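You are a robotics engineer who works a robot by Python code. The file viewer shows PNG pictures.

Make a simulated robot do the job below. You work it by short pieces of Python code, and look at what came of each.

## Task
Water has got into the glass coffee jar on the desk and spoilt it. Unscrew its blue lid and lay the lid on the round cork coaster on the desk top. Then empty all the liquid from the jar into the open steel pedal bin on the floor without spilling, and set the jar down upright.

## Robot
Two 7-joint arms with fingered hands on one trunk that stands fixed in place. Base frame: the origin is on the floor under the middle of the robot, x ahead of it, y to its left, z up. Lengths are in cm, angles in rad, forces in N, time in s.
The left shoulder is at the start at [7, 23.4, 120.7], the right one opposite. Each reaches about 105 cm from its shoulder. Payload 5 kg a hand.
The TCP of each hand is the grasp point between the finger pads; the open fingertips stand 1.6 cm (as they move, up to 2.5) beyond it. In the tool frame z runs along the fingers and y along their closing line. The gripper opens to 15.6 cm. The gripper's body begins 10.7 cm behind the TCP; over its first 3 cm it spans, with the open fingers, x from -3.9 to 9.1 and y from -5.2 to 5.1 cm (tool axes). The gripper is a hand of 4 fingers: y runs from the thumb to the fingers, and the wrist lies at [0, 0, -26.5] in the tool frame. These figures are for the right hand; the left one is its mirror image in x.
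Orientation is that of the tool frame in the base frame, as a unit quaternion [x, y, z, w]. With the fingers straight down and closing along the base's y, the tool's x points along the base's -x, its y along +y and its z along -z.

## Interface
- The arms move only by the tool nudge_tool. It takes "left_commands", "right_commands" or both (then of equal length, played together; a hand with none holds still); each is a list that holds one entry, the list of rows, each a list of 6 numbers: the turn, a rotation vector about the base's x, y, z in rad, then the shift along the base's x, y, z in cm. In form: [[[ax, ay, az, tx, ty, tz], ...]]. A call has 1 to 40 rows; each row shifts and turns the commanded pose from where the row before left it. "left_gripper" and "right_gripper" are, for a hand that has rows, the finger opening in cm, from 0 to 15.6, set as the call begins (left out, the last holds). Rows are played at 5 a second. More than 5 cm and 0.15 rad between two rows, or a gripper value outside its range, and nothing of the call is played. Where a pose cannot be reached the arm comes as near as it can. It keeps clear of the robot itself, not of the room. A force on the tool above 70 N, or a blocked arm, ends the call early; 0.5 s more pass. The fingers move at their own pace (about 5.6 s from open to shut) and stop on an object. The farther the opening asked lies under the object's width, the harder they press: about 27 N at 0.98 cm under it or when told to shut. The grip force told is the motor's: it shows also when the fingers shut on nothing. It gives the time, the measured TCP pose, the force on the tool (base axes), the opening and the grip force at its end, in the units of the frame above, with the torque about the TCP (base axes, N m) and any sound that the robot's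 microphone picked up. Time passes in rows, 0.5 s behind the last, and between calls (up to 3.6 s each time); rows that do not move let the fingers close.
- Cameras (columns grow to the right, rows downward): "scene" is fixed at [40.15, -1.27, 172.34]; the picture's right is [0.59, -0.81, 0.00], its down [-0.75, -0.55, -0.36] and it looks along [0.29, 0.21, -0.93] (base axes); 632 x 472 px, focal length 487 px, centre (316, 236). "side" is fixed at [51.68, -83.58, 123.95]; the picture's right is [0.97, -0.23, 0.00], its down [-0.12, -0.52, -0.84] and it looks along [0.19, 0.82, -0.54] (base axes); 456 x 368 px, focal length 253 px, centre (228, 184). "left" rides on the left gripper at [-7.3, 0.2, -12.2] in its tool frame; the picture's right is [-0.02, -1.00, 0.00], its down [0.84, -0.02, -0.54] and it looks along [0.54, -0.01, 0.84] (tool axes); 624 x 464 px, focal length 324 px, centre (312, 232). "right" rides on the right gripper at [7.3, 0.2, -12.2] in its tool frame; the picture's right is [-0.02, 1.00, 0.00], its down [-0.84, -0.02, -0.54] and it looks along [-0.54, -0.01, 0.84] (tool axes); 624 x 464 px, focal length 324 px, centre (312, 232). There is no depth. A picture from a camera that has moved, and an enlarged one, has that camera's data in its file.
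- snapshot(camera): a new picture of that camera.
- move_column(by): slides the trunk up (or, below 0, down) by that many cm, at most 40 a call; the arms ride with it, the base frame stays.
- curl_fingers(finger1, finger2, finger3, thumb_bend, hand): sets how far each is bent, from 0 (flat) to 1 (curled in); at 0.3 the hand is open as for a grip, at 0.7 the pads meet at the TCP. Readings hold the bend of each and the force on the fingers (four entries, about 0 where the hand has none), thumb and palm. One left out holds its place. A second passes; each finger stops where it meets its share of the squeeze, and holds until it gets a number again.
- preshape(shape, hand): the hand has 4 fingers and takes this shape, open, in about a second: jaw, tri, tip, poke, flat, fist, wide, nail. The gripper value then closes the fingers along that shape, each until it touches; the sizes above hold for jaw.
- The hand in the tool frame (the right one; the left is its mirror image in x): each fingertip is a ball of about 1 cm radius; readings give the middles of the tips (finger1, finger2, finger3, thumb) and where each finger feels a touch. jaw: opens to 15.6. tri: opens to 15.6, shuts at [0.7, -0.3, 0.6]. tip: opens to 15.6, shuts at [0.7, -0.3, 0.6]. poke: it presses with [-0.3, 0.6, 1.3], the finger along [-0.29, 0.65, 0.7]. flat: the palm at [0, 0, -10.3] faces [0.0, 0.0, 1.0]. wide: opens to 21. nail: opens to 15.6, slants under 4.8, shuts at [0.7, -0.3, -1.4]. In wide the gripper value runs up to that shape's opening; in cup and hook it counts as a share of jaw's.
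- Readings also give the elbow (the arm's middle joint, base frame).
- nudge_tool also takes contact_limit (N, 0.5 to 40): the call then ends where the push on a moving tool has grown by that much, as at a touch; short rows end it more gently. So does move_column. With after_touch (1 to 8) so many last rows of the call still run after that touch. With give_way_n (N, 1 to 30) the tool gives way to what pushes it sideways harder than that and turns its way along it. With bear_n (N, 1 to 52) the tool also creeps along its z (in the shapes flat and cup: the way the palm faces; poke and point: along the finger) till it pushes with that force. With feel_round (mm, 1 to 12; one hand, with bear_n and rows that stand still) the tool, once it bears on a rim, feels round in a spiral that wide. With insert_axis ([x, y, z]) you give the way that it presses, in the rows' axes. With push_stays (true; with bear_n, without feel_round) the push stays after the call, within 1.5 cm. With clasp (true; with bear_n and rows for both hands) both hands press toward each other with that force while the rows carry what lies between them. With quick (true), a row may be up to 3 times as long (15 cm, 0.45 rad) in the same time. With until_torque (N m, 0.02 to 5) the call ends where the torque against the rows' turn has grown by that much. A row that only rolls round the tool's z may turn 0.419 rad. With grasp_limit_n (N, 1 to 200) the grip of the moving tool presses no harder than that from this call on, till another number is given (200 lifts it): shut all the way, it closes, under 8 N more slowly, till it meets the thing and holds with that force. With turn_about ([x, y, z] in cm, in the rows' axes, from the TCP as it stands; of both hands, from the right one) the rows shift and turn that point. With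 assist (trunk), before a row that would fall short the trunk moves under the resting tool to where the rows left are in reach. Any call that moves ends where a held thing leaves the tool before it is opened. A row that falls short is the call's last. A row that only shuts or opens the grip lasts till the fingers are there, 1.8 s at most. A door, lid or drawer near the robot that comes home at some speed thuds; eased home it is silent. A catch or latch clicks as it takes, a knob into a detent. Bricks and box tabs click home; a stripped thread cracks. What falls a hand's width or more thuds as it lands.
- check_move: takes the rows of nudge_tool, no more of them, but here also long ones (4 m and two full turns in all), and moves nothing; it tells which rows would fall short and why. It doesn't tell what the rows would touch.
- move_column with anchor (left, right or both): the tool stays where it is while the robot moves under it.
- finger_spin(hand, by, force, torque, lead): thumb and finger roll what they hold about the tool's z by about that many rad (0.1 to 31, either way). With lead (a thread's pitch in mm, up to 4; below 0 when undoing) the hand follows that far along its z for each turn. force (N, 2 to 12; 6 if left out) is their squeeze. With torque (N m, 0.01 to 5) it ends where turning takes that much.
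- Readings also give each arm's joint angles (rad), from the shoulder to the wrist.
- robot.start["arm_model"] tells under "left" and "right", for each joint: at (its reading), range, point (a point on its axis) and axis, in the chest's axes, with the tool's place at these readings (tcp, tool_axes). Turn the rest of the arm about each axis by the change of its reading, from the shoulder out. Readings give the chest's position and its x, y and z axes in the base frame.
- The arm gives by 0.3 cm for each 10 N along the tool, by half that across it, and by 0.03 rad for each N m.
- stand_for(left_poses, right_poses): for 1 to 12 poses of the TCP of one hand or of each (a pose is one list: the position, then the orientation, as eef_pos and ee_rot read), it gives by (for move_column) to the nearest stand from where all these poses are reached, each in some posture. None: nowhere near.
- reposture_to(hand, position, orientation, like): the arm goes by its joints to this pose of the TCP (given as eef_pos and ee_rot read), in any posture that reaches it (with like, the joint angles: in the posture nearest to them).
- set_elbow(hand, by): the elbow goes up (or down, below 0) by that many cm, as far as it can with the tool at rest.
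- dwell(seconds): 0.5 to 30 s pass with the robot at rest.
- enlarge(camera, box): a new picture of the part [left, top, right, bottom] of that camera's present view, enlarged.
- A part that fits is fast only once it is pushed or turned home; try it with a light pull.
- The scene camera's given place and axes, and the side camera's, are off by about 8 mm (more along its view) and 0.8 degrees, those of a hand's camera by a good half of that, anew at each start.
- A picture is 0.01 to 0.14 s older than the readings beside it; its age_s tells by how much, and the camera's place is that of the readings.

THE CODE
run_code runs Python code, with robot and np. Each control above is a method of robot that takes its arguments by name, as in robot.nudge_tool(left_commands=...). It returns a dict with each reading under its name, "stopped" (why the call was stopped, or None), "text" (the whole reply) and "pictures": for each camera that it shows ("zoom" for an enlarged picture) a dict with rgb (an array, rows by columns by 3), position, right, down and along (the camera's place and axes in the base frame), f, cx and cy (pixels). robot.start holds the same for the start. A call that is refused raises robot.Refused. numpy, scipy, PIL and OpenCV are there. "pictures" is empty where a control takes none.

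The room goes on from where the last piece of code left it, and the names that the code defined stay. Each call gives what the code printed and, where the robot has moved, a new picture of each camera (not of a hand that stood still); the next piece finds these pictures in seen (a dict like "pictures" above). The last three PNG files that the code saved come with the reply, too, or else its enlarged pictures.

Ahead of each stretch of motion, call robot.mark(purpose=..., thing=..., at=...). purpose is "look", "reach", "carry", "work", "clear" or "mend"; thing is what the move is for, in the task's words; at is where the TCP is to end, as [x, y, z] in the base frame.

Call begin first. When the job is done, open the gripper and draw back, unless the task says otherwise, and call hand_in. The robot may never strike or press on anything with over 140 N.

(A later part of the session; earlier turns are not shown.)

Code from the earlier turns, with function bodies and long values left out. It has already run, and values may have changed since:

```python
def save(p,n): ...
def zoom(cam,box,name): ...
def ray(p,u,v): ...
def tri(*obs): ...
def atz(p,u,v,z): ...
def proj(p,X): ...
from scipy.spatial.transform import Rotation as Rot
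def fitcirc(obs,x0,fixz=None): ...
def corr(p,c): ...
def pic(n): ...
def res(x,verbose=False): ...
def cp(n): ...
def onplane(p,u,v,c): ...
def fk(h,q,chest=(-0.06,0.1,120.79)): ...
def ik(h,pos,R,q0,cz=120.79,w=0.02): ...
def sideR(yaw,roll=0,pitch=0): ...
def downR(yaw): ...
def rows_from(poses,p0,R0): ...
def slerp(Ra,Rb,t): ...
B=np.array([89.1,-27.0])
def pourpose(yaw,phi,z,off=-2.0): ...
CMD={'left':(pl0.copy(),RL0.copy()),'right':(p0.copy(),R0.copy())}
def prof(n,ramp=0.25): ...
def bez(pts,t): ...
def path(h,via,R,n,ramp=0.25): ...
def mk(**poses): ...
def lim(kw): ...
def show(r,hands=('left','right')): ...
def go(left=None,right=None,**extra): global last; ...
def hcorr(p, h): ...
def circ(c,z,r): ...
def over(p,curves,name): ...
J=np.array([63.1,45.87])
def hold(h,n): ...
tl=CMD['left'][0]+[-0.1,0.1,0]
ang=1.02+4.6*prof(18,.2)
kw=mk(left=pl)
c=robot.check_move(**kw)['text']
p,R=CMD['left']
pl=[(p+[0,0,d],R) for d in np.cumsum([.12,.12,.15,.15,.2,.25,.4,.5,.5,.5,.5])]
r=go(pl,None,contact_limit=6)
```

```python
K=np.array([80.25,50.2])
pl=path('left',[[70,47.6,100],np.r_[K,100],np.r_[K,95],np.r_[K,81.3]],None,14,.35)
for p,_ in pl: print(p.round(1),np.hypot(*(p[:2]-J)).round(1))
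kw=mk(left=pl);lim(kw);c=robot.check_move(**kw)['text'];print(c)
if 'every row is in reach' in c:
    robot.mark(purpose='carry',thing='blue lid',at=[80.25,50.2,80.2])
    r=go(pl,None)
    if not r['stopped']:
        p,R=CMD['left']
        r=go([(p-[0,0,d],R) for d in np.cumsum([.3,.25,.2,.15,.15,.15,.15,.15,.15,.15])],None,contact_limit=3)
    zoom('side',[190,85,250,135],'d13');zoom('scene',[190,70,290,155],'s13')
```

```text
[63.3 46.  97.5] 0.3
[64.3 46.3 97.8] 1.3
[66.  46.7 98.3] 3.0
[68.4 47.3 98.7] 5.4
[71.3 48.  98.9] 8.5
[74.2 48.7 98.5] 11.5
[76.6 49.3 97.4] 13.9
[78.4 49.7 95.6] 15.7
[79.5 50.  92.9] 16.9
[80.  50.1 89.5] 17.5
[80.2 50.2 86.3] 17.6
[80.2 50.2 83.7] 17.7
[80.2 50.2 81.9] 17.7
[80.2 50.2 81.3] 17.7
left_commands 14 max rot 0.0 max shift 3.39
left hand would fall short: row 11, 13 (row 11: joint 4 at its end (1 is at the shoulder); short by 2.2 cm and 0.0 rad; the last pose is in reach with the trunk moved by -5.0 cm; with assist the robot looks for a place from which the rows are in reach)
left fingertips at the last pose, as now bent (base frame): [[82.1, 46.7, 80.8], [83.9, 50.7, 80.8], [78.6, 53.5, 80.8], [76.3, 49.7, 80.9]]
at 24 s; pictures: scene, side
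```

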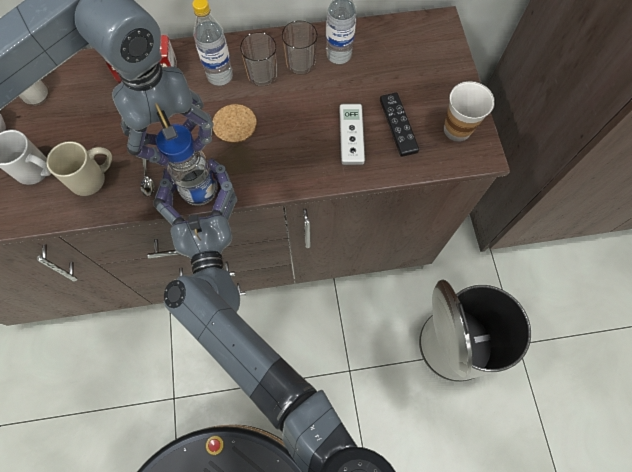

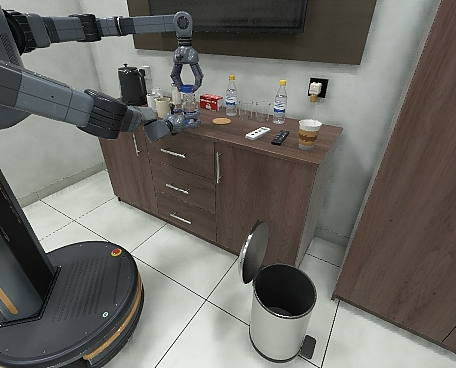

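```python
q=np.array(last['left_joint angles'])
for q4 in [0.035,.1,.2,.3,.4,.5]:
    qq=q.copy();qq[3]=q4;pts=fk('left',qq)[2];print(q4,np.linalg.norm(pts[5]-pts[1]).round(2))
u=(K-[6.92,23.44]);print(np.linalg.norm(u));u/=np.linalg.norm(u)
for dz in [-8,-11,-13,-15]:
  for short in [0,.5,.9]:
    out=[]
    for z in [80.2,84,88,92]:
        qq,e=ik('left',np.r_[K-u*short,z],CMD['left'][1],q,120.79+dz,w=.05);out.append((round(qq[3],2),round(e,2)))
    print(dz,short,out)
qr=np.array(last['right_joint angles'])
for dz in [0,-6,-13]:
    qr,e=ik('right',*CMD['right'],qr,120.79+dz,w=.1);print(qr.round(2),e,fk('right',qr,(0,0,120.79+dz))[2][3])
print(robot.stand_for(left_poses=[list(map(float,np.r_[K,80.2,Rot.from_matrix(CMD['left'][1]).as_quat()]))],right_poses=[list(map(float,np.r_[CMD['right'][0],Rot.from_matrix(CMD['right'][1]).as_quat()]))])['text'])
```

```text
0.035 77.69
0.1 77.62
0.2 77.35
0.3 76.89
0.4 76.24
0.5 75.4
78.06014668190164
-8 0 [(np.float64(0.08), np.float64(0.41)), (np.float64(0.08), np.float64(0.26)), (np.float64(0.13), np.float64(0.18)), (np.float64(0.13), np.float64(0.32))]
-8 0.5 [(np.float64(0.09), np.float64(0.03)), (np.float64(0.11), np.float64(0.0)), (np.float64(0.12), np.float64(0.0)), (np.float64(0.03), np.float64(0.06))]
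-8 0.9 [(np.float64(0.18), np.float64(0.0)), (np.float64(0.24), np.float64(0.0)), (np.float64(0.24), np.float64(0.0)), (np.float64(0.19), np.float64(0.0))]
-11 0 [(np.float64(0.08), np.float64(0.28)), (np.float64(0.08), np.float64(0.23)), (np.float64(0.13), np.float64(0.27)), (np.float64(0.13), np.float64(0.52))]
-11 0.5 [(np.float64(0.1), np.float64(0.0)), (np.float64(0.13), np.float64(0.0)), (np.float64(0.04), np.float64(0.01)), (np.float64(0.13), np.float64(0.15))]
-11 0.9 [(np.float64(0.23), np.float64(0.0)), (np.float64(0.24), np.float64(0.0)), (np.float64(0.21), np.float64(0.0)), (np.float64(0.08), np.float64(0.0))]
-13 0 [(np.float64(0.08), np.float64(0.24)), (np.float64(0.13), np.float64(0.2)), (np.float64(0.13), np.float64(0.38)), (np.float64(0.13), np.float64(0.71))]
-13 0.5 [(np.float64(0.12), np.float64(0.0)), (np.float64(0.11), np.float64(0.0)), (np.float64(0.12), np.float64(0.02)), (np.float64(0.13), np.float64(0.34))]
-13 0.9 [(np.float64(0.24), np.float64(0.0)), (np.float64(0.24), np.float64(0.0)), (np.float64(0.17), np.float64(0.0)), (np.float64(0.13), np.float64(0.04))]
-15 0 [(np.float64(0.08), np.float64(0.24)), (np.float64(0.13), np.float64(0.27)), (np.float64(0.13), np.float64(0.52)), (np.float64(0.13), np.float64(0.93))]
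-15 0.5 [(np.float64(0.13), np.float64(0.0)), (np.float64(0.04), np.float64(0.01)), (np.float64(0.13), np.float64(0.15)), (np.float64(0.13), np.float64(0.56))]
-15 0.9 [(np.float64(0.24), np.float64(0.0)), (np.float64(0.21), np.float64(0.0)), (np.float64(0.08), np.float64(0.0)), (np.float64(0.13), np.float64(0.26))]
[ 1.04 -0.23 -1.77  1.1   2.29  0.63  0.49] 1.785715719381432e-05 [ 35.5028404  -12.24290082 103.25664208]
[ 1.15 -0.18 -1.74  1.24  2.49  0.65  0.35] 0.00034125731797763834 [ 37.86375738 -13.97719687 100.54758344]
[ 1.29 -0.14 -1.7   1.35  2.7   0.67  0.24] 0.00028969764824050576 [ 39.84030208 -15.25363821  97.82476478]
by: None
at 24 s; pictures: scene, side
```

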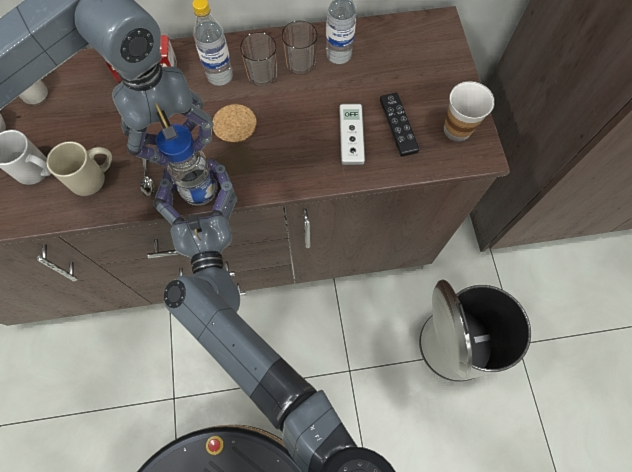

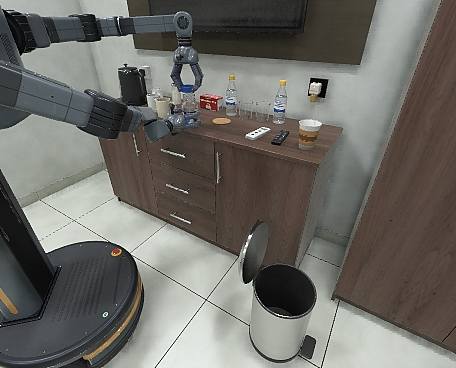

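```python
u3=np.r_[u,0];Rl=Rot.from_rotvec(np.cross([0,0,-1],u3)*np.radians(5)).as_matrix()@CMD['left'][1]
Kp=K-u*0.45
pl=path('left',[[70,47.6,100],np.r_[Kp,100],np.r_[Kp,95],np.r_[Kp,81.4]],Rl,15,.35)
kw=mk(left=pl+[(np.r_[Kp,80.0],Rl)]);lim(kw);c=robot.check_move(**kw)['text'];print(c)
if 'every row is in reach' in c:
    robot.mark(purpose='carry',thing='blue lid',at=[float(Kp[0]),float(Kp[1]),80.4])
    r=go(pl,None)
    if not r['stopped']:
        p,R=CMD['left']
        r=go([(p-[0,0,d],R) for d in np.cumsum([.25,.2,.15,.15,.15,.15,.15,.15,.15,.15])],None,contact_limit=3)
    zoom('side',[190,85,250,135],'d13');zoom('scene',[190,70,290,155],'s13')
```

```text
left_commands 16 max rot 0.009 max shift 3.14
every row is in reach
left fingertips at the last pose, as now bent (base frame): [[81.7, 46.5, 79.5], [83.5, 50.5, 79.8], [78.2, 53.4, 79.4], [75.9, 49.5, 79.2]]
t 27.7 stopped None chest [-0.0, -0.07, 120.81]
left {'eef_pos': [79.79, 50.15, 81.42], 'ee_rot': [0.857, 0.513, 0.043, 0.008], 'wrist_force': [0.1, 0.1, -1.0], 'wrist_torque': [0.02, 0.01, 0.01], 'grip_width': 4.75, 'grasp_force': 27.2, 'shape': 'jaw', 'bend': [0.59, 0.6, 0.59, 0.57], 'finger forces': [24.9, 26.7, 26.3, 0.0, 27.5, 0.1], 'fingertips': [[-2.12, 3.16, 0.65], [2.2, 2.9, 0.65], [2.19, -3.04, 0.65], [-2.22, -3.32, 0.45]], 'touch': [[-1.88, 2.84, 0.61], [1.91, 2.46, 0.6], [1.84, -2.56, 0.62], [-1.87, -2.82, 0.45]], 'joint angles': [1.379, 0.644, -1.548, 0.386, -1.552, 1.307, 2.386], 'elbow': [36.32, 41.64, 115.14]}
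right {'eef_pos': [62.93, 45.86, 84.12], 'ee_rot': [0.642, 0.297, 0.641, -0.297], 'wrist_force': [-0.5, -1.3, 0.0], 'wrist_torque': [-0.05, 0.05, 0.01], 'grip_width': 6.91, 'grasp_force': 27.5, 'shape': 'jaw', 'bend': [0.52, 0.52, 0.52, 0.52], 'finger forces': [25.3, 24.3, 24.0, 0.1, 25.8, 0.0], 'fingertips': [[2.19, 4.42, 0.57], [-2.22, 4.51, 0.63], [-2.22, -4.34, 0.61], [2.22, -4.27, 0.65]], 'touch': [[2.28, 3.84, 0.7], [-2.25, 3.93, 0.59], [-2.26, -3.75, 0.68], [2.3, -3.73, 0.55]], 'joint angles': [1.035, -0.241, -1.772, 1.082, 2.288, 0.63, 0.49], 'elbow': [35.16, -11.96, 103.25]}
left joints allow a turn about the tool's z of [5.411, -0.524]
t 29.7 stopped stopped in row 8 (left hand): the force on the tool changed by as much as was asked; the commanded pose now lies on the row's line, as far along as the tool got chest [-0.01, -0.08, 120.81]
left {'eef_pos': [79.86, 50.01, 80.58], 'ee_rot': [0.858, 0.512, 0.043, 0.008], 'wrist_force': [-0.8, -0.4, 1.0], 'wrist_torque': [0.0, 0.04, -0.04], 'grip_width': 4.75, 'grasp_force': 26.4, 'shape': 'jaw', 'bend': [0.59, 0.6, 0.59, 0.57], 'finger forces': [24.7, 26.9, 26.4, 0.1, 28.5, 0.0], 'fingertips': [[-2.12, 3.16, 0.65], [2.19, 2.85, 0.48], [2.19, -3.04, 0.65], [-2.22, -3.32, 0.45]], 'touch': [[-1.81, 2.78, 0.62], [1.89, 2.41, 0.37], [1.88, -2.57, 0.57], [-1.86, -2.78, 0.6]], 'joint angles': [1.367, 0.63, -1.546, 0.363, -1.548, 1.295, 2.377], 'elbow': [36.55, 41.31, 114.92]}
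right {'eef_pos': [62.93, 45.86, 84.12], 'ee_rot': [0.642, 0.298, 0.641, -0.296], 'wrist_force': [0.0, -0.5, -0.6], 'wrist_torque': [-0.03, 0.05, 0.02], 'grip_width': 6.91, 'grasp_force': 26.9, 'shape': 'jaw', 'bend': [0.52, 0.52, 0.52, 0.52], 'finger forces': [25.5, 24.2, 24.0, 0.0, 25.5, 0.1], 'fingertips': [[2.19, 4.42, 0.57], [-2.22, 4.51, 0.63], [-2.22, -4.34, 0.61], [2.22, -4.27, 0.65]], 'touch': [[2.32, 3.87, 0.66], [-2.22, 3.94, 0.65], [-2.31, -3.8, 0.62], [2.25, -3.71, 0.59]], 'joint angles': [1.035, -0.241, -1.772, 1.082, 2.29, 0.63, 0.49], 'elbow': [35.16, -11.96, 103.25]}
left joints allow a turn about the tool's z of [5.236, -0.524]
stopped in row 8 (left hand) the force on the tool changed by as much as was asked; the commanded pose now lies on the row's line, as far along as the tool got
d13 {'position': array([ 51.68, -83.58, 123.95]), 'right': array([ 0.973 , -0.2307,  0.    ]), 'down': array([-0.1237, -0.5217, -0.8441]), 'along': array([ 0.1947,  0.8214, -0.5361]), 'f': 1864.6, 'cx': 286.9, 'cy': 728.6, 'age_s': 0.093} (368, 456, 3)
s13 {'position': array([ 40.15,  -1.27, 172.34]), 'right': array([ 0.5931, -0.8051,  0.    ]), 'down': array([-0.752 , -0.5539, -0.3572]), 'along': array([ 0.2876,  0.2119, -0.934 ]), 'f': 2704.5, 'cx': 738.0, 'cy': 921.8, 'age_s': 0.109} (472, 632, 3)
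at 30 s; pictures: scene, right, left, side, d13.png, s13.png
```

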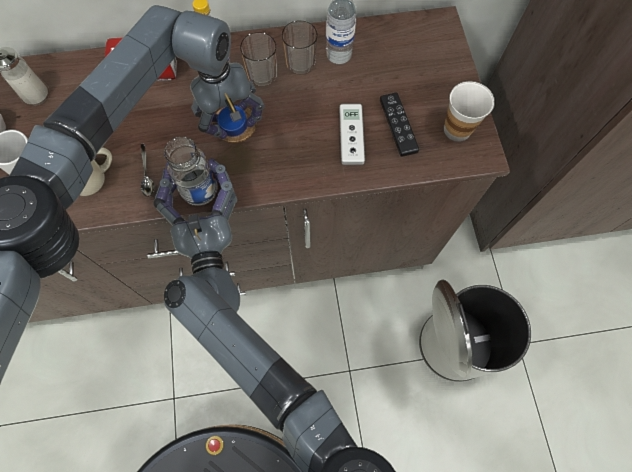

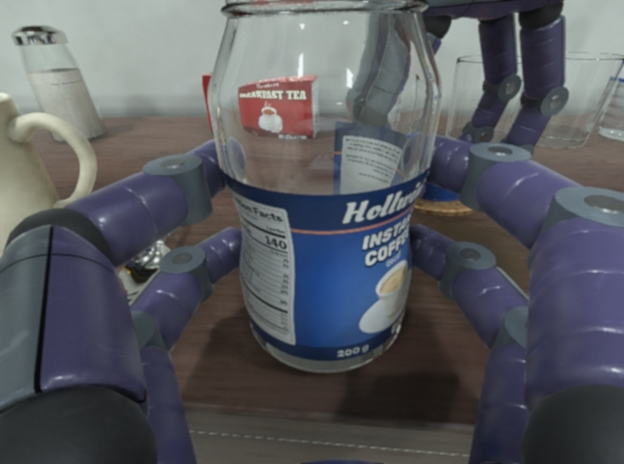

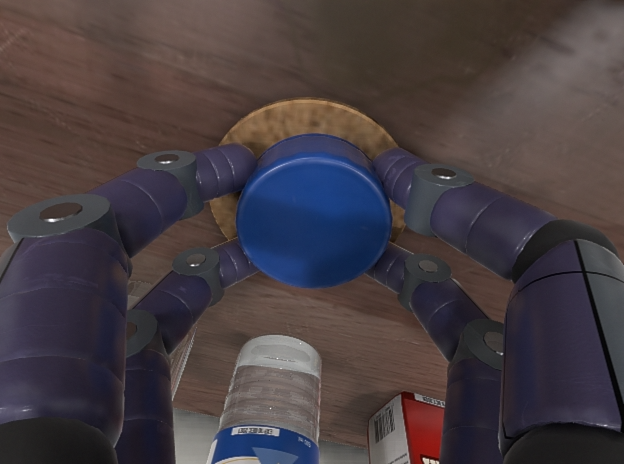

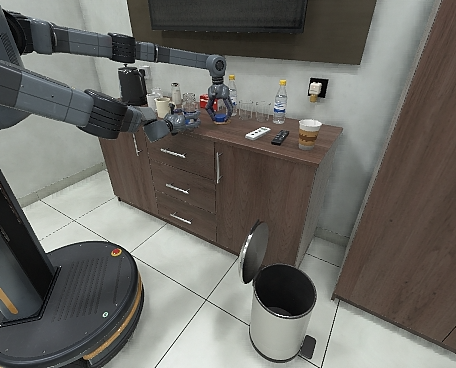

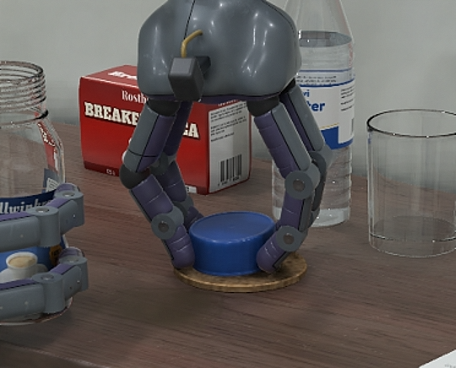

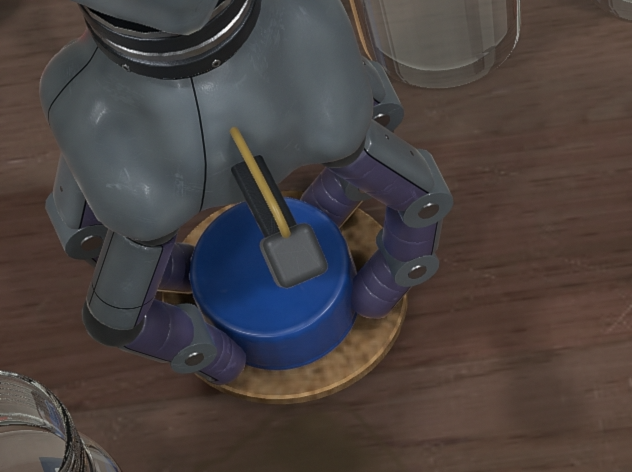

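```python
park=np.array([33,47,110.])
p,R=CMD['left']
pl=path('left',[p+[0,0,18],p+[-2,0,30],[60,48,110],park],None,20,.3)
for q_,_ in pl: print(q_.round(1),np.hypot(*(q_[:2]-J)).round(1))
kw=mk(left=pl);lim(kw);c=robot.check_move(**kw)['text'];print(c)
if 'every row is in reach' in c:
    robot.mark(purpose='clear',thing='blue lid',at=list(map(float,park)))
    r=go(hold('left',1),None,left_gripper=7.6)
    if r['left_grip_width']>6.5:
        r=go(pl,None)
    zoom('side',[160,85,250,140],'d14');zoom('scene',[140,90,280,220],'s14')
```

```text
[79.9 50.  81. ] 17.3
[79.9 50.  82.3] 17.3
[79.8 50.  84.3] 17.2
[79.7 50.  87.1] 17.1
[79.4 50.  90.4] 16.8
[78.8 49.9 94.1] 16.2
[77.7 49.9 97.7] 15.2
[ 76.1  49.7 100.8] 13.6
[ 74.   49.5 103.4] 11.5
[ 71.2  49.3 105.5] 8.8
[ 67.8  49.  107.2] 5.7
[ 63.7  48.7 108.4] 2.9
[ 58.9  48.4 109.2] 4.9
[ 53.4  48.  109.7] 9.9
[ 47.8  47.7 109.9] 15.4
[ 42.8  47.4 110. ] 20.4
[ 38.6  47.2 110. ] 24.5
[ 35.5  47.1 110. ] 27.6
[ 33.6  47.  110. ] 29.5
[ 33.  47. 110.] 30.1
left_commands 20 max rot 0.0 max shift 5.64
every row is in reach
left fingertips at the last pose, as now bent (base frame): [[34.8, 43.5, 109.4], [36.6, 47.5, 109.8], [31.4, 50.4, 109.3], [29.1, 46.6, 109.1]]
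t 31.2 stopped None chest [-0.0, -0.08, 120.81]
left {'eef_pos': [79.88, 50.01, 80.54], 'ee_rot': [0.857, 0.513, 0.043, 0.008], 'wrist_force': [-0.2, -0.3, 0.1], 'mean force': [0.0, 0.26, 0.7], 'wrist_torque': [-0.01, 0.0, 0.0], 'grip_width': 7.67, 'grasp_force': 0.1, 'shape': 'jaw', 'bend': [0.51, 0.51, 0.5, 0.5], 'finger forces': [0.0, 0.0, 0.0, 0.1, 0.0, 0.0], 'fingertips': [[-2.19, 4.75, 0.55], [2.16, 4.75, 0.65], [2.15, -4.73, 0.54], [-2.21, -4.82, 0.61]], 'joint angles': [1.365, 0.632, -1.545, 0.365, -1.548, 1.293, 2.377], 'elbow': [36.55, 41.31, 114.92]}
right {'eef_pos': [62.94, 45.86, 84.12], 'ee_rot': [0.642, 0.299, 0.641, -0.297], 'wrist_force': [0.0, -0.4, 0.2], 'mean force': [-0.14, 0.1, 0.09], 'wrist_torque': [-0.03, 0.0, 0.04], 'grip_width': 6.91, 'grasp_force': 26.8, 'shape': 'jaw', 'bend': [0.52, 0.52, 0.52, 0.52], 'finger forces': [25.6, 24.5, 23.9, 0.1, 25.7, 0.0], 'fingertips': [[2.19, 4.42, 0.57], [-2.22, 4.51, 0.63], [-2.22, -4.34, 0.61], [2.22, -4.27, 0.65]], 'touch': [[2.3, 3.79, 0.66], [-2.31, 3.91, 0.58], [-2.33, -3.83, 0.56], [2.2, -3.66, 0.56]], 'joint angles': [1.035, -0.241, -1.772, 1.082, 2.288, 0.63, 0.49], 'elbow': [35.16, -11.96, 103.25]}
left joints allow a turn about the tool's z of [5.236, -0.524]
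Traceback (most recent call last):
  File "code21", line 11, in <module>
    r=go(pl,None)
  File "code10", line 26, in go
    kw=mk(left=left,right=right);r=robot.nudge_tool(**kw,**extra);last=r
                                   ~~~~~~~~~~~~~~~~^^^^^^^^^^^^^^
Refused: row 14 steps farther than a row can; nothing moved
at 31 s; pictures: scene, left, side
```

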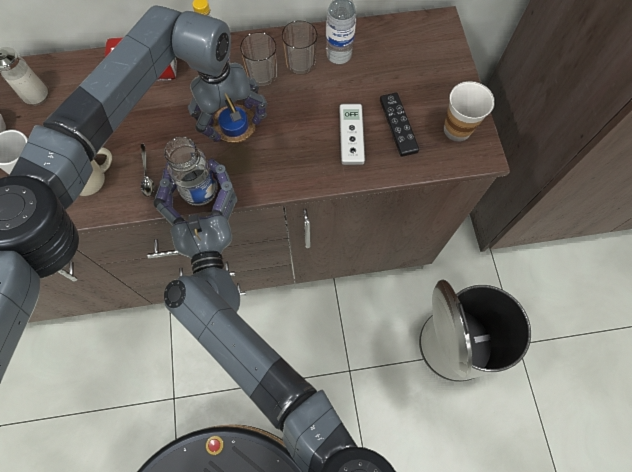

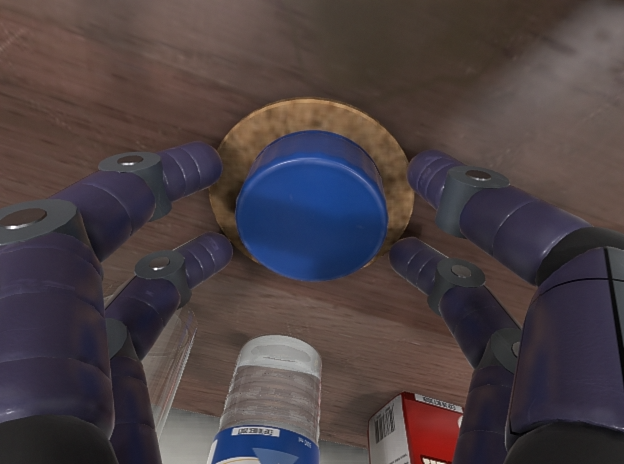

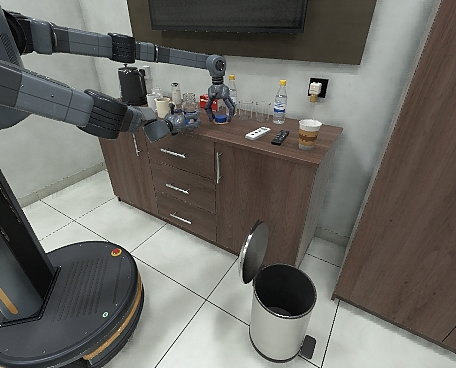

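```python
p,R=CMD['left']
pl=path('left',[p+[0,0,18],p+[-2,0,30],[60,48,110],park],None,24,.3)
kw=mk(left=pl);lim(kw);c=robot.check_move(**kw)['text'];print(c)
if 'every row is in reach' in c:
    robot.mark(purpose='clear',thing='blue lid',at=list(map(float,park)))
    r=go(pl,None)
    zoom('side',[160,85,250,140],'d14');zoom('scene',[140,90,280,220],'s14')
```

```text
left_commands 24 max rot 0.0 max shift 4.74
every row is in reach
left fingertips at the last pose, as now bent (base frame): [[36.1, 42.8, 109.5], [38.2, 46.7, 109.8], [29.9, 51.2, 109.2], [27.8, 47.3, 108.9]]
t 36.5 stopped None chest [0.01, -0.08, 120.78]
left {'eef_pos': [33.26, 46.85, 109.86], 'ee_rot': [0.858, 0.512, 0.043, 0.008], 'wrist_force': [-0.4, 0.2, -0.8], 'wrist_torque': [-0.03, -0.04, -0.04], 'grip_width': 7.65, 'grasp_force': 0.0, 'shape': 'jaw', 'bend': [0.51, 0.51, 0.5, 0.5], 'finger forces': [0.0, 0.1, 0.1, 0.1, 0.0, 0.0], 'fingertips': [[-2.19, 4.75, 0.55], [2.16, 4.75, 0.65], [2.15, -4.73, 0.54], [-2.21, -4.82, 0.61]], 'joint angles': [1.651, 2.077, -1.218, 2.197, -1.391, 1.855, 2.786], 'elbow': [-7.5, 55.96, 120.99]}
right {'eef_pos': [62.94, 45.86, 84.12], 'ee_rot': [0.641, 0.299, 0.64, -0.298], 'wrist_force': [-0.1, -1.1, -0.2], 'wrist_torque': [0.0, 0.03, 0.01], 'grip_width': 6.91, 'grasp_force': 26.8, 'shape': 'jaw', 'bend': [0.52, 0.52, 0.52, 0.52], 'finger forces': [26.0, 25.0, 23.9, 0.0, 25.8, 0.0], 'fingertips': [[2.19, 4.42, 0.57], [-2.22, 4.51, 0.63], [-2.22, -4.34, 0.61], [2.22, -4.27, 0.65]], 'touch': [[2.3, 3.85, 0.68], [-2.27, 3.96, 0.58], [-2.28, -3.85, 0.65], [2.32, -3.68, 0.64]], 'joint angles': [1.031, -0.239, -1.766, 1.084, 2.286, 0.627, 0.485], 'elbow': [35.21, -11.63, 103.24]}
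left joints allow a turn about the tool's z of [5.76, -0.175]
d14 {'position': array([ 51.68, -83.58, 123.95]), 'right': array([ 0.973 , -0.2307,  0.    ]), 'down': array([-0.1237, -0.5217, -0.8441]), 'along': array([ 0.1947,  0.8214, -0.5361]), 'f': 1283.6, 'cx': 344.5, 'cy': 546.3, 'age_s': 0.117} (368, 456, 3)
s14 {'position': array([ 40.15,  -1.27, 172.34]), 'right': array([ 0.5931, -0.8051,  0.    ]), 'down': array([-0.752 , -0.5539, -0.3572]), 'along': array([ 0.2876,  0.2119, -0.934 ]), 'f': 1768.3, 'cx': 700.9, 'cy': 530.1, 'age_s': 0.099} (472, 632, 3)
at 37 s; pictures: scene, left, side, d14.png, s14.png
```

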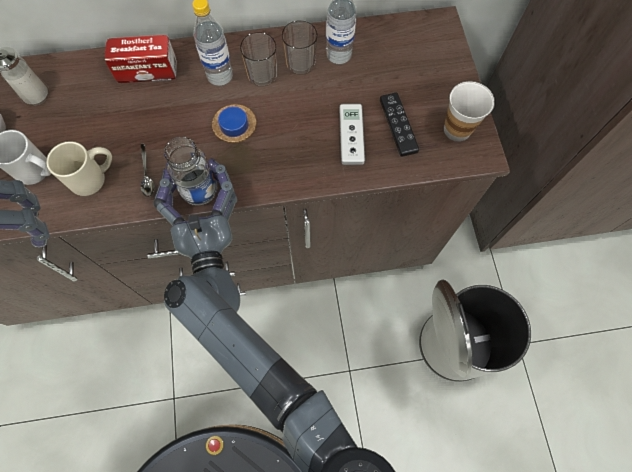

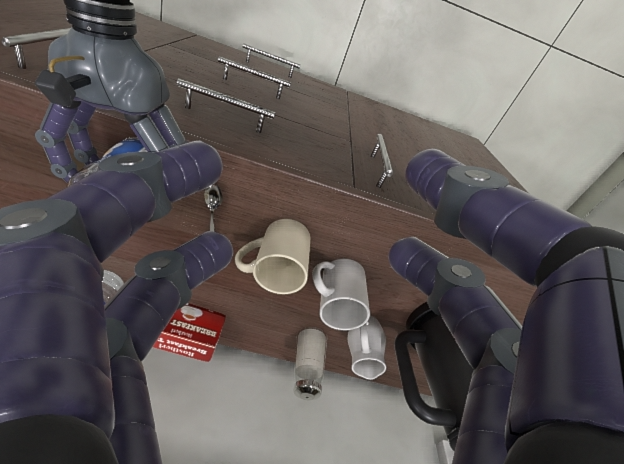

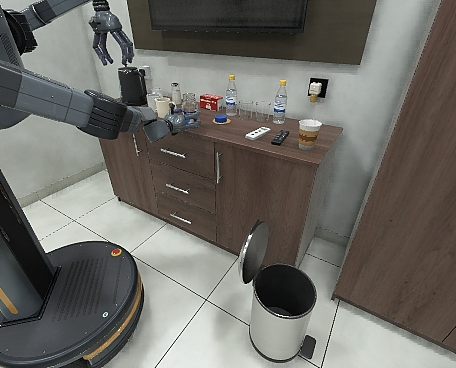

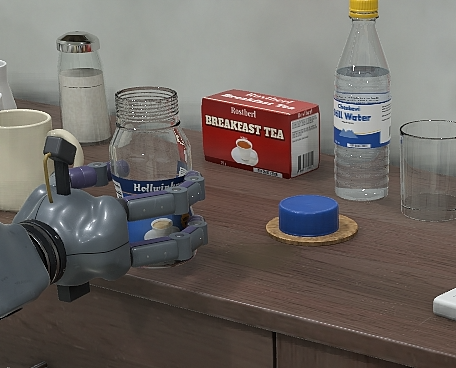

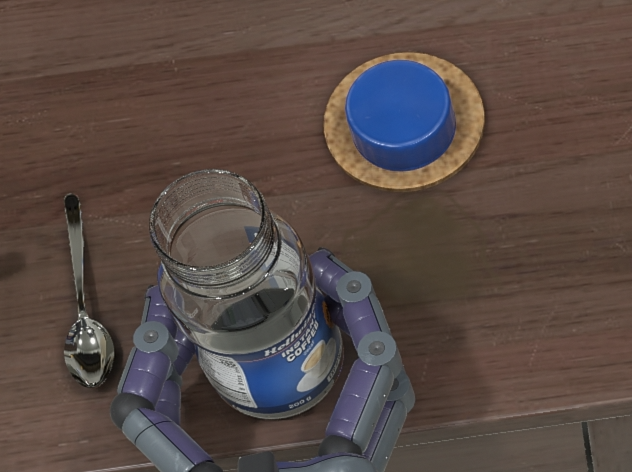

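```python
def pour_pose(yaw,deg,dz=0):
    phi=np.radians(deg);R=sideR(yaw,-phi);left=np.array([-np.sin(yaw),np.cos(yaw)])
    lat=10.0*np.sin(phi)+2.9*np.cos(phi)
    off=np.interp(deg,[0,20,40,60,180],[-7.6,-5,-3,-2,-2]) 
    z=np.interp(deg,[0,95,160],[46.5,46.5,50])
    return np.r_[B+left*(off-lat),z+dz],R
for yawd in [15,20,25]:
    yaw=np.radians(yawd)
    pb,Rb=pour_pose(yaw,0,40)
    p,R=CMD['right']
    pr=path('right',[p+[0,0,8],[58,36,89],[80,-5,87],pb],Rb,22,.3)
    pp=[pour_pose(yaw,d,40) for d in np.linspace(10,160,16)]
    print(yawd,pb.round(1),robot.check_move(**mk(right=pr+pp))['text'])
    qr=np.array(last['right_joint angles'])
    for i,(a,b) in enumerate(pr+pp):
        qr,e=ik('right',a,b,qr,w=.3)
        if i%4==1: print(i,a.round(1),qr.round(2),round(e,2),fk('right',qr)[2][3].round(0))
```

```text
15 [ 91.8 -37.1  86.5] every row is in reach
right fingertips at the last pose, as now bent (base frame): [[89.2, -24.5, 89.4], [89.5, -25.9, 93.5], [91.7, -34.0, 90.5], [91.3, -32.4, 86.4]]
1 [62.9 45.6 84.8] [ 1.04 -0.22 -1.76  1.12  2.32  0.64  0.46] 0.0 [ 36. -12. 103.]
5 [62.6 43.4 88. ] [ 1.08 -0.16 -1.73  1.27  2.49  0.77  0.29] 0.0 [ 37. -14. 104.]
9 [65.3 29.7 89.1] [ 1.12  0.15 -1.73  1.6   2.54  0.95  0.24] 0.0 [ 38. -25. 105.]
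13 [75.3  3.  87.8] [ 1.18  0.65 -1.76  1.79  2.41  0.84  0.45] 0.0 [ 34. -42. 109.]
17 [ 87.8 -26.8  86.7] [ 1.18  0.9  -1.75  1.46  1.98  0.59  1.03] 0.0 [ 29. -49. 111.]
21 [ 91.8 -37.1  86.5] [ 1.18  0.85 -1.79  1.19  1.73  0.58  1.39] 0.0 [ 30. -48. 111.]
25 [ 92.1 -38.3  86.5] [ 1.21  0.84 -1.84  1.15  1.71  0.59  0.75] 0.0 [ 31. -47. 111.]
29 [ 92.3 -38.9  86.5] [ 1.23  0.83 -1.88  1.13  1.7   0.61  0.09] 0.0 [ 31. -47. 111.]
33 [ 91.5 -35.9  87.8] [ 1.29  0.87 -1.9   1.26  1.85  0.6  -0.77] 0.0 [ 31. -48. 113.]
37 [ 89.8 -29.6  90. ] [ 1.42  0.87 -2.    1.44  2.12  0.64 -1.71] 0.0 [ 31. -48. 116.]
20 [ 92.7 -36.9  86.5] every row is in reach
right fingertips at the last pose, as now bent (base frame): [[89.0, -24.6, 89.4], [89.5, -25.9, 93.5], [92.4, -33.8, 90.5], [91.8, -32.3, 86.4]]
1 [62.9 45.6 84.8] [ 1.04 -0.22 -1.76  1.12  2.32  0.64  0.46] 0.0 [ 36. -12. 103.]
5 [62.6 43.4 88. ] [ 1.09 -0.16 -1.73  1.27  2.48  0.76  0.3 ] 0.0 [ 37. -15. 104.]
9 [65.4 29.7 89.1] [ 1.14  0.16 -1.74  1.61  2.53  0.9   0.26] 0.0 [ 39. -26. 105.]
13 [75.5  3.1 87.8] [ 1.19  0.67 -1.76  1.78  2.36  0.77  0.51] 0.0 [ 34. -43. 109.]
17 [ 88.4 -26.6  86.7] [ 1.19  0.88 -1.79  1.4   1.78  0.57  1.24] 0.0 [ 30. -48. 111.]
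21 [ 92.7 -36.9  86.5] [ 1.21  0.8  -1.89  1.07  1.52  0.62  1.65] 0.0 [ 32. -46. 110.]
25 [ 93.1 -37.9  86.5] [ 1.2   0.79 -1.89  1.02  1.48  0.63  1.01] 0.0 [ 32. -46. 110.]
29 [ 93.3 -38.6  86.5] [ 1.19  0.78 -1.87  0.98  1.44  0.63  0.35] 0.0 [ 32. -46. 110.]
33 [ 92.3 -35.7  87.8] [ 1.19  0.85 -1.79  1.16  1.53  0.56 -0.53] 0.0 [ 30. -47. 111.]
37 [ 90.  -29.5  90. ] [ 1.23  0.91 -1.76  1.4   1.83  0.51 -1.58] 0.0 [ 29. -49. 112.]
25 [ 93.5 -36.5  86.5] every row is in reach
right fingertips at the last pose, as now bent (base frame): [[88.8, -24.6, 89.4], [89.4, -25.9, 93.5], [93.0, -33.5, 90.5], [92.3, -32.0, 86.4]]
1 [62.9 45.6 84.8] [ 1.04 -0.22 -1.76  1.12  2.32  0.64  0.46] 0.0 [ 36. -12. 103.]
5 [62.6 43.4 88. ] [ 1.09 -0.15 -1.74  1.27  2.47  0.74  0.31] 0.0 [ 37. -15. 105.]
9 [65.4 29.8 89.1] [ 1.15  0.18 -1.74  1.62  2.52  0.86  0.28] 0.0 [ 39. -26. 106.]
13 [75.7  3.2 87.8] [ 1.19  0.69 -1.77  1.77  2.29  0.7   0.57] 0.0 [ 34. -43. 109.]
17 [ 89.  -26.3  86.7] [ 1.22  0.85 -1.86  1.32  1.59  0.59  1.47] 0.0 [ 31. -47. 111.]
21 [ 93.5 -36.5  86.5] [ 1.23  0.72 -2.    0.9   1.37  0.72  1.9 ] 0.0 [ 33. -44. 110.]
25 [ 94.  -37.6  86.5] [ 1.21  0.7  -1.98  0.83  1.31  0.73  1.27] 0.0 [ 33. -44. 109.]
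29 [ 94.3 -38.2  86.5] [ 1.18  0.68 -1.94  0.77  1.25  0.73  0.62] 0.0 [ 33. -43. 108.]
33 [ 93.  -35.3  87.8] [ 1.16  0.79 -1.8   1.01  1.26  0.61 -0.25] 0.0 [ 31. -46. 109.]
37 [ 90.2 -29.4  90. ] [ 1.09  0.91 -1.59  1.33  1.45  0.45 -1.3 ] 0.0 [ 28. -49. 110.]
at 37 s; pictures: scene, side
```

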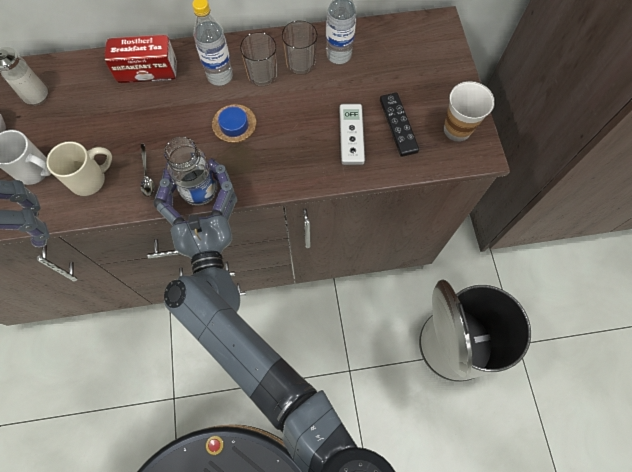

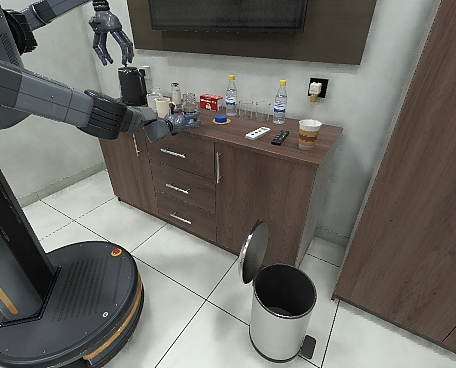

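```python
yaw=np.radians(20)
pb,Rb=pour_pose(yaw,0,40)
p,R=CMD['right'];pgrasp=(p.copy(),R.copy())
pr=path('right',[p+[0,0,8],[58,36,89],[78,-2,87],pb],Rb,38,.35)
kw=mk(right=pr);lim(kw);c=robot.check_move(**kw)['text'];print(c)
if 'every row is in reach' in c and np.linalg.norm(np.array(kw['right_commands'][0])[:,3:],axis=1).max()<5:
    robot.mark(purpose='carry',thing='glass coffee jar',at=list(map(float,pb-[0,0,40])))
    r=go(None,pr)
```

```text
right_commands 38 max rot 0.021 max shift 5.51
every row is in reach
right fingertips at the last pose, as now bent (base frame): [[94.9, -40.6, 88.6], [94.9, -40.7, 84.2], [91.9, -32.4, 84.2], [91.9, -32.4, 88.6]]
at 37 s; pictures: scene, side
```

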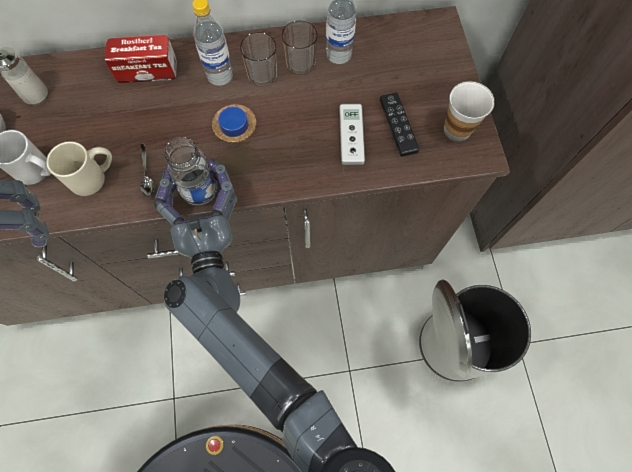

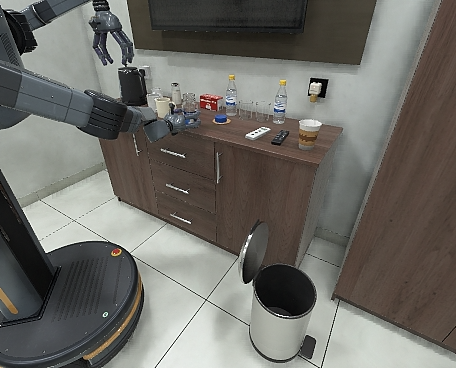

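```python
def apath(h,via,R,n,ramp=0.3):
    p,Ra=CMD[h];R=Ra if R is None else R
    ts=np.linspace(0,1,400);pts=np.array([bez([p]+list(via),t) for t in ts]);L=np.r_[0,np.cumsum(np.linalg.norm(np.diff(pts,axis=0),axis=1))];L/=L[-1]
    return [(bez([p]+list(via),np.interp(f,L,ts)),slerp(Ra,R,f)) for f in prof(n,ramp)]
pr=apath('right',[p+[0,0,8],[58,36,89],[78,-2,87],pb],Rb,36,.35)
print(np.array([a for a,_ in pr[:10]]).round(1))
kw=mk(right=pr);lim(kw);c=robot.check_move(**kw)['text'];print(c)
if 'every row is in reach' in c and np.linalg.norm(np.array(kw['right_commands'][0])[:,3:],axis=1).max()<5:
    robot.mark(purpose='carry',thing='glass coffee jar',at=list(map(float,pb)))
    r=go(None,pr)
```

```text
[[62.9 45.6 84.4]
 [62.9 45.6 84.8]
 [62.8 45.5 85.6]
 [62.7 45.1 86.6]
 [62.6 44.2 87.6]
 [62.6 42.6 88.3]
 [62.7 40.7 88.8]
 [63.  38.4 89. ]
 [63.5 35.9 89.1]
 [64.2 33.  89.1]]
right_commands 36 max rot 0.022 max shift 3.89
every row is in reach
right fingertips at the last pose, as now bent (base frame): [[94.8, -40.6, 88.6], [94.9, -40.7, 84.2], [91.8, -32.4, 84.2], [91.9, -32.4, 88.6]]
t 45.0 stopped None chest [0.03, -0.06, 120.93]
left {'eef_pos': [33.28, 46.81, 109.84], 'ee_rot': [0.858, 0.512, 0.044, 0.007], 'wrist_force': [-0.3, 0.4, 0.0], 'wrist_torque': [0.0, -0.01, 0.0], 'grip_width': 7.65, 'grasp_force': 0.0, 'shape': 'jaw', 'bend': [0.51, 0.51, 0.5, 0.5], 'finger forces': [0.0, 0.0, 0.0, 0.0, 0.0, 0.0], 'fingertips': [[-2.19, 4.75, 0.55], [2.16, 4.75, 0.65], [2.15, -4.73, 0.54], [-2.21, -4.82, 0.61]], 'joint angles': [1.651, 2.077, -1.22, 2.196, -1.391, 1.855, 2.786], 'elbow': [-7.5, 55.96, 120.99]}
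right {'eef_pos': [92.66, -36.92, 86.46], 'ee_rot': [0.697, 0.122, 0.696, -0.122], 'wrist_force': [0.1, 0.5, -4.6], 'wrist_torque': [0.02, 0.0, -0.01], 'grip_width': 6.88, 'grasp_force': 27.3, 'shape': 'jaw', 'bend': [0.52, 0.52, 0.52, 0.52], 'finger forces': [26.1, 24.0, 24.1, 0.0, 26.5, 0.1], 'fingertips': [[2.19, 4.42, 0.57], [-2.22, 4.51, 0.63], [-2.22, -4.34, 0.61], [2.22, -4.27, 0.65]], 'touch': [[2.3, 3.84, 0.61], [-2.31, 3.93, 0.58], [-2.29, -3.79, 0.64], [2.29, -3.68, 0.59]], 'joint angles': [1.18, 0.808, -1.827, 1.072, 1.491, 0.602, 1.646], 'elbow': [31.44, -46.31, 109.99]}
right joints allow a turn about the tool's z of [1.222, -4.712]
at 45 s; pictures: scene, right, side
```

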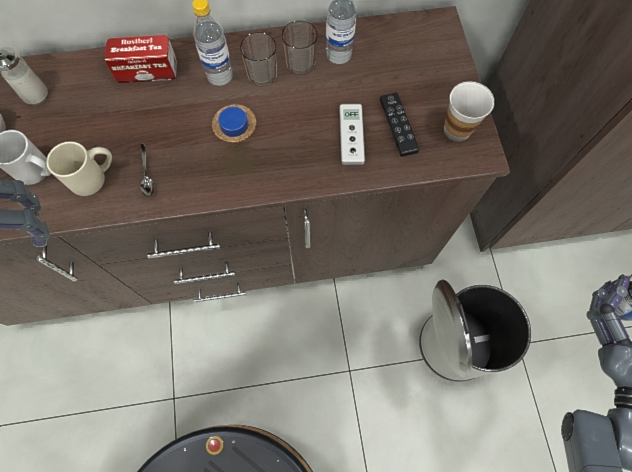

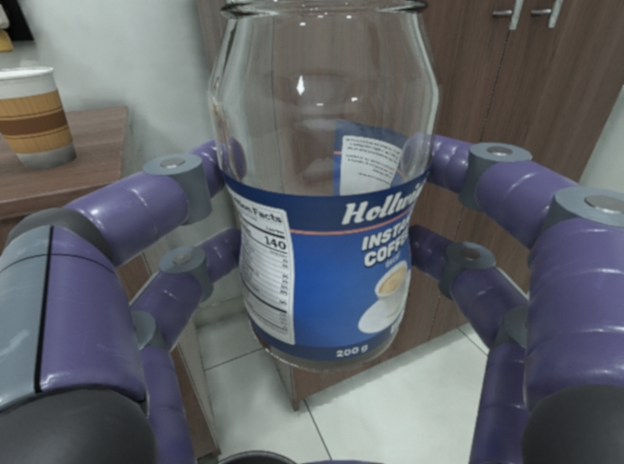

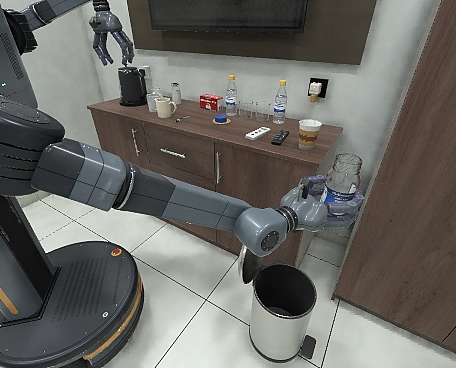

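```python
robot.mark(purpose='carry',thing='glass coffee jar',at=list(map(float,pb-[0,0,40])))
r=robot.move_column(by=-40);last=r;show(r)
if not r['stopped']:
    for h in CMD: CMD[h]=(CMD[h][0]-[0,0,40],CMD[h][1])
    r=robot.dwell(seconds=1.0);print(r['right_eef_pos'],r.get('right_mean force'),r['right_wrist_force'],r['right_wrist_torque'])
zoom('scene',[400,250,620,420],'s15');zoom('side',[205,200,365,340],'d15')
```

```text
t 50.4 stopped None chest [0.14, 0.02, 80.87]
left {'eef_pos': [33.21, 46.91, 69.9], 'ee_rot': [0.858, 0.512, 0.044, 0.007], 'wrist_force': [0.2, 1.1, -0.6], 'wrist_torque': [-0.01, -0.02, 0.02], 'grip_width': 7.65, 'grasp_force': 0.1, 'shape': 'jaw', 'bend': [0.51, 0.51, 0.5, 0.5], 'finger forces': [0.0, 0.1, 0.1, 0.0, 0.0, 0.0], 'fingertips': [[-2.19, 4.75, 0.55], [2.16, 4.75, 0.65], [2.15, -4.73, 0.54], [-2.21, -4.82, 0.61]], 'joint angles': [1.648, 2.077, -1.216, 2.196, -1.391, 1.855, 2.786], 'elbow': [-7.44, 55.52, 81.05]}
right {'eef_pos': [92.72, -36.66, 46.44], 'ee_rot': [0.697, 0.122, 0.696, -0.122], 'wrist_force': [0.3, 0.6, -4.0], 'wrist_torque': [-0.04, 0.02, 0.02], 'grip_width': 6.88, 'grasp_force': 27.4, 'shape': 'jaw', 'bend': [0.52, 0.52, 0.52, 0.52], 'finger forces': [25.9, 24.0, 24.2, 0.1, 26.4, 0.0], 'fingertips': [[2.19, 4.42, 0.57], [-2.22, 4.51, 0.63], [-2.22, -4.34, 0.61], [2.22, -4.27, 0.65]], 'touch': [[2.25, 3.78, 0.6], [-2.24, 3.9, 0.64], [-2.31, -3.82, 0.58], [2.31, -3.68, 0.62]], 'joint angles': [1.189, 0.805, -1.843, 1.07, 1.499, 0.607, 1.648], 'elbow': [31.45, -46.44, 70.11]}
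[92.72, -36.67, 46.41] [-0.11, 0.2, -4.88] [1.0, 0.7, -5.3] [0.0, 0.0, -0.01]
s15 {'position': array([ 40.15,  -1.27, 172.34]), 'right': array([ 0.5931, -0.8051,  0.    ]), 'down': array([-0.752 , -0.5539, -0.3572]), 'along': array([ 0.2876,  0.2119, -0.934 ]), 'f': 1352.3, 'cx': -222.6, 'cy': -38.9, 'age_s': 0.098} (472, 632, 3)
d15 {'position': array([ 51.68, -83.58, 123.95]), 'right': array([ 0.973 , -0.2307,  0.    ]), 'down': array([-0.1237, -0.5217, -0.8441]), 'along': array([ 0.1947,  0.8214, -0.5361]), 'f': 665.9, 'cx': 78.2, 'cy': -42.1, 'age_s': 0.116} (368, 456, 3)
at 51 s; pictures: scene, right, left, side, s15.png, d15.png
```

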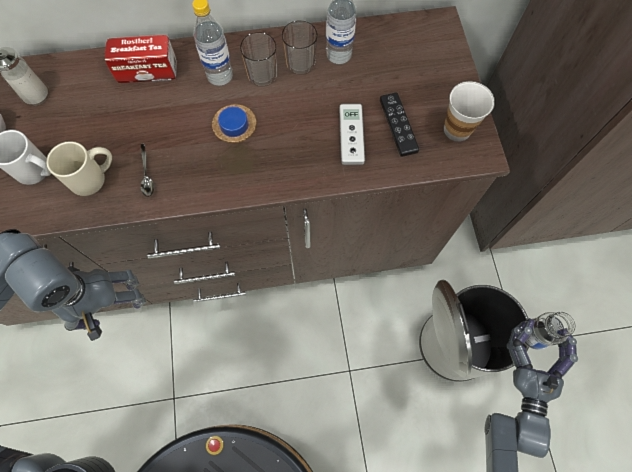

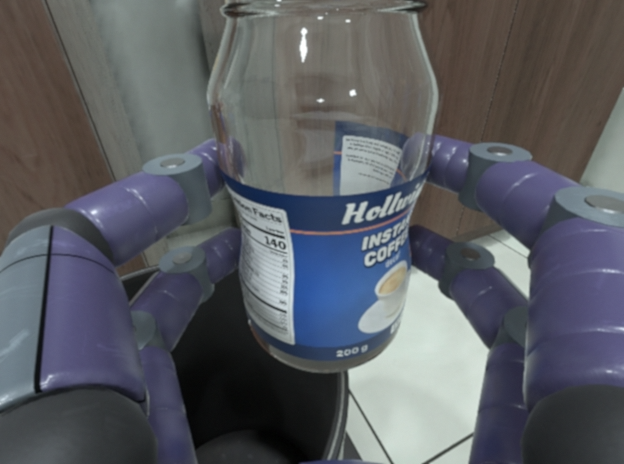

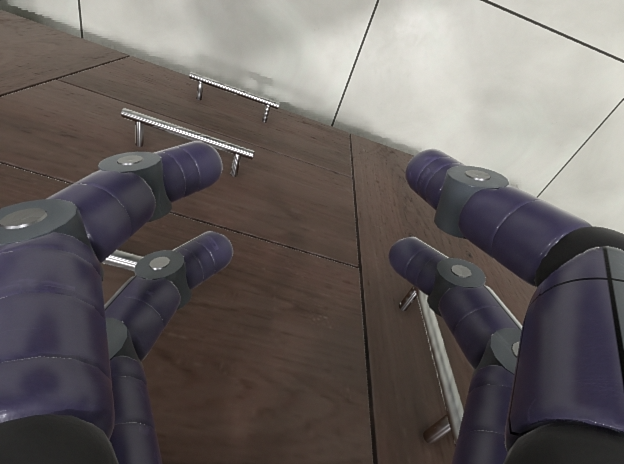

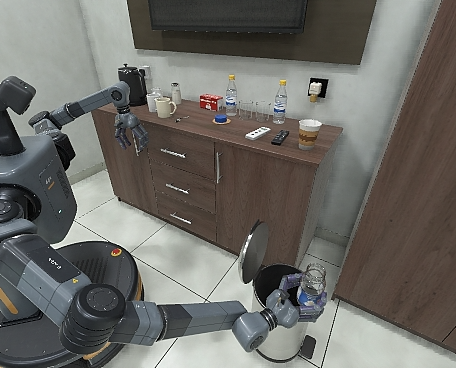

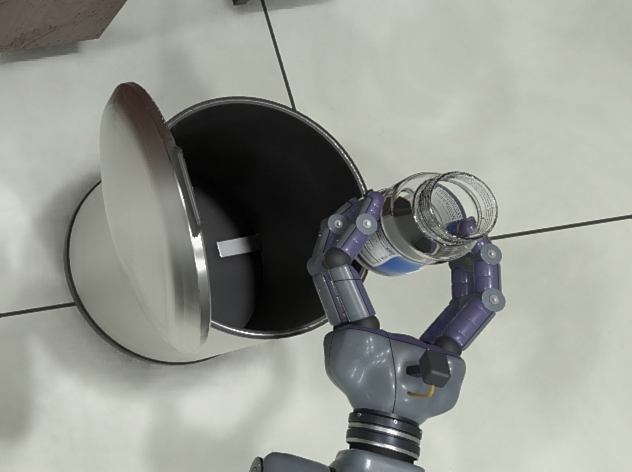

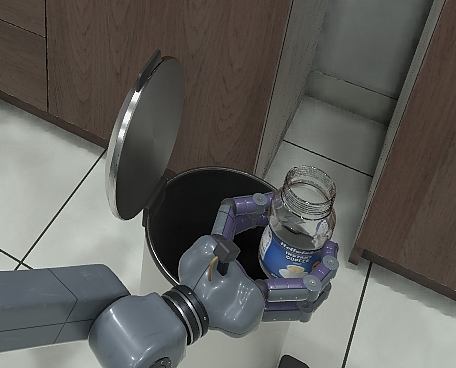

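```python
over(hcorr(seen['right'],'right'),[circ(B,34.07,12.49)],'r16.png')
pj=np.array(r['right_eef_pos'])+Rb[:,2]*.2
over(cp('s15'),[circ(B,34.07,12.49),circ(pj,pj[2]+10.1,3.0)],'s16.png')
```

```text
at 51 s; pictures: r16.png, s16.png
```

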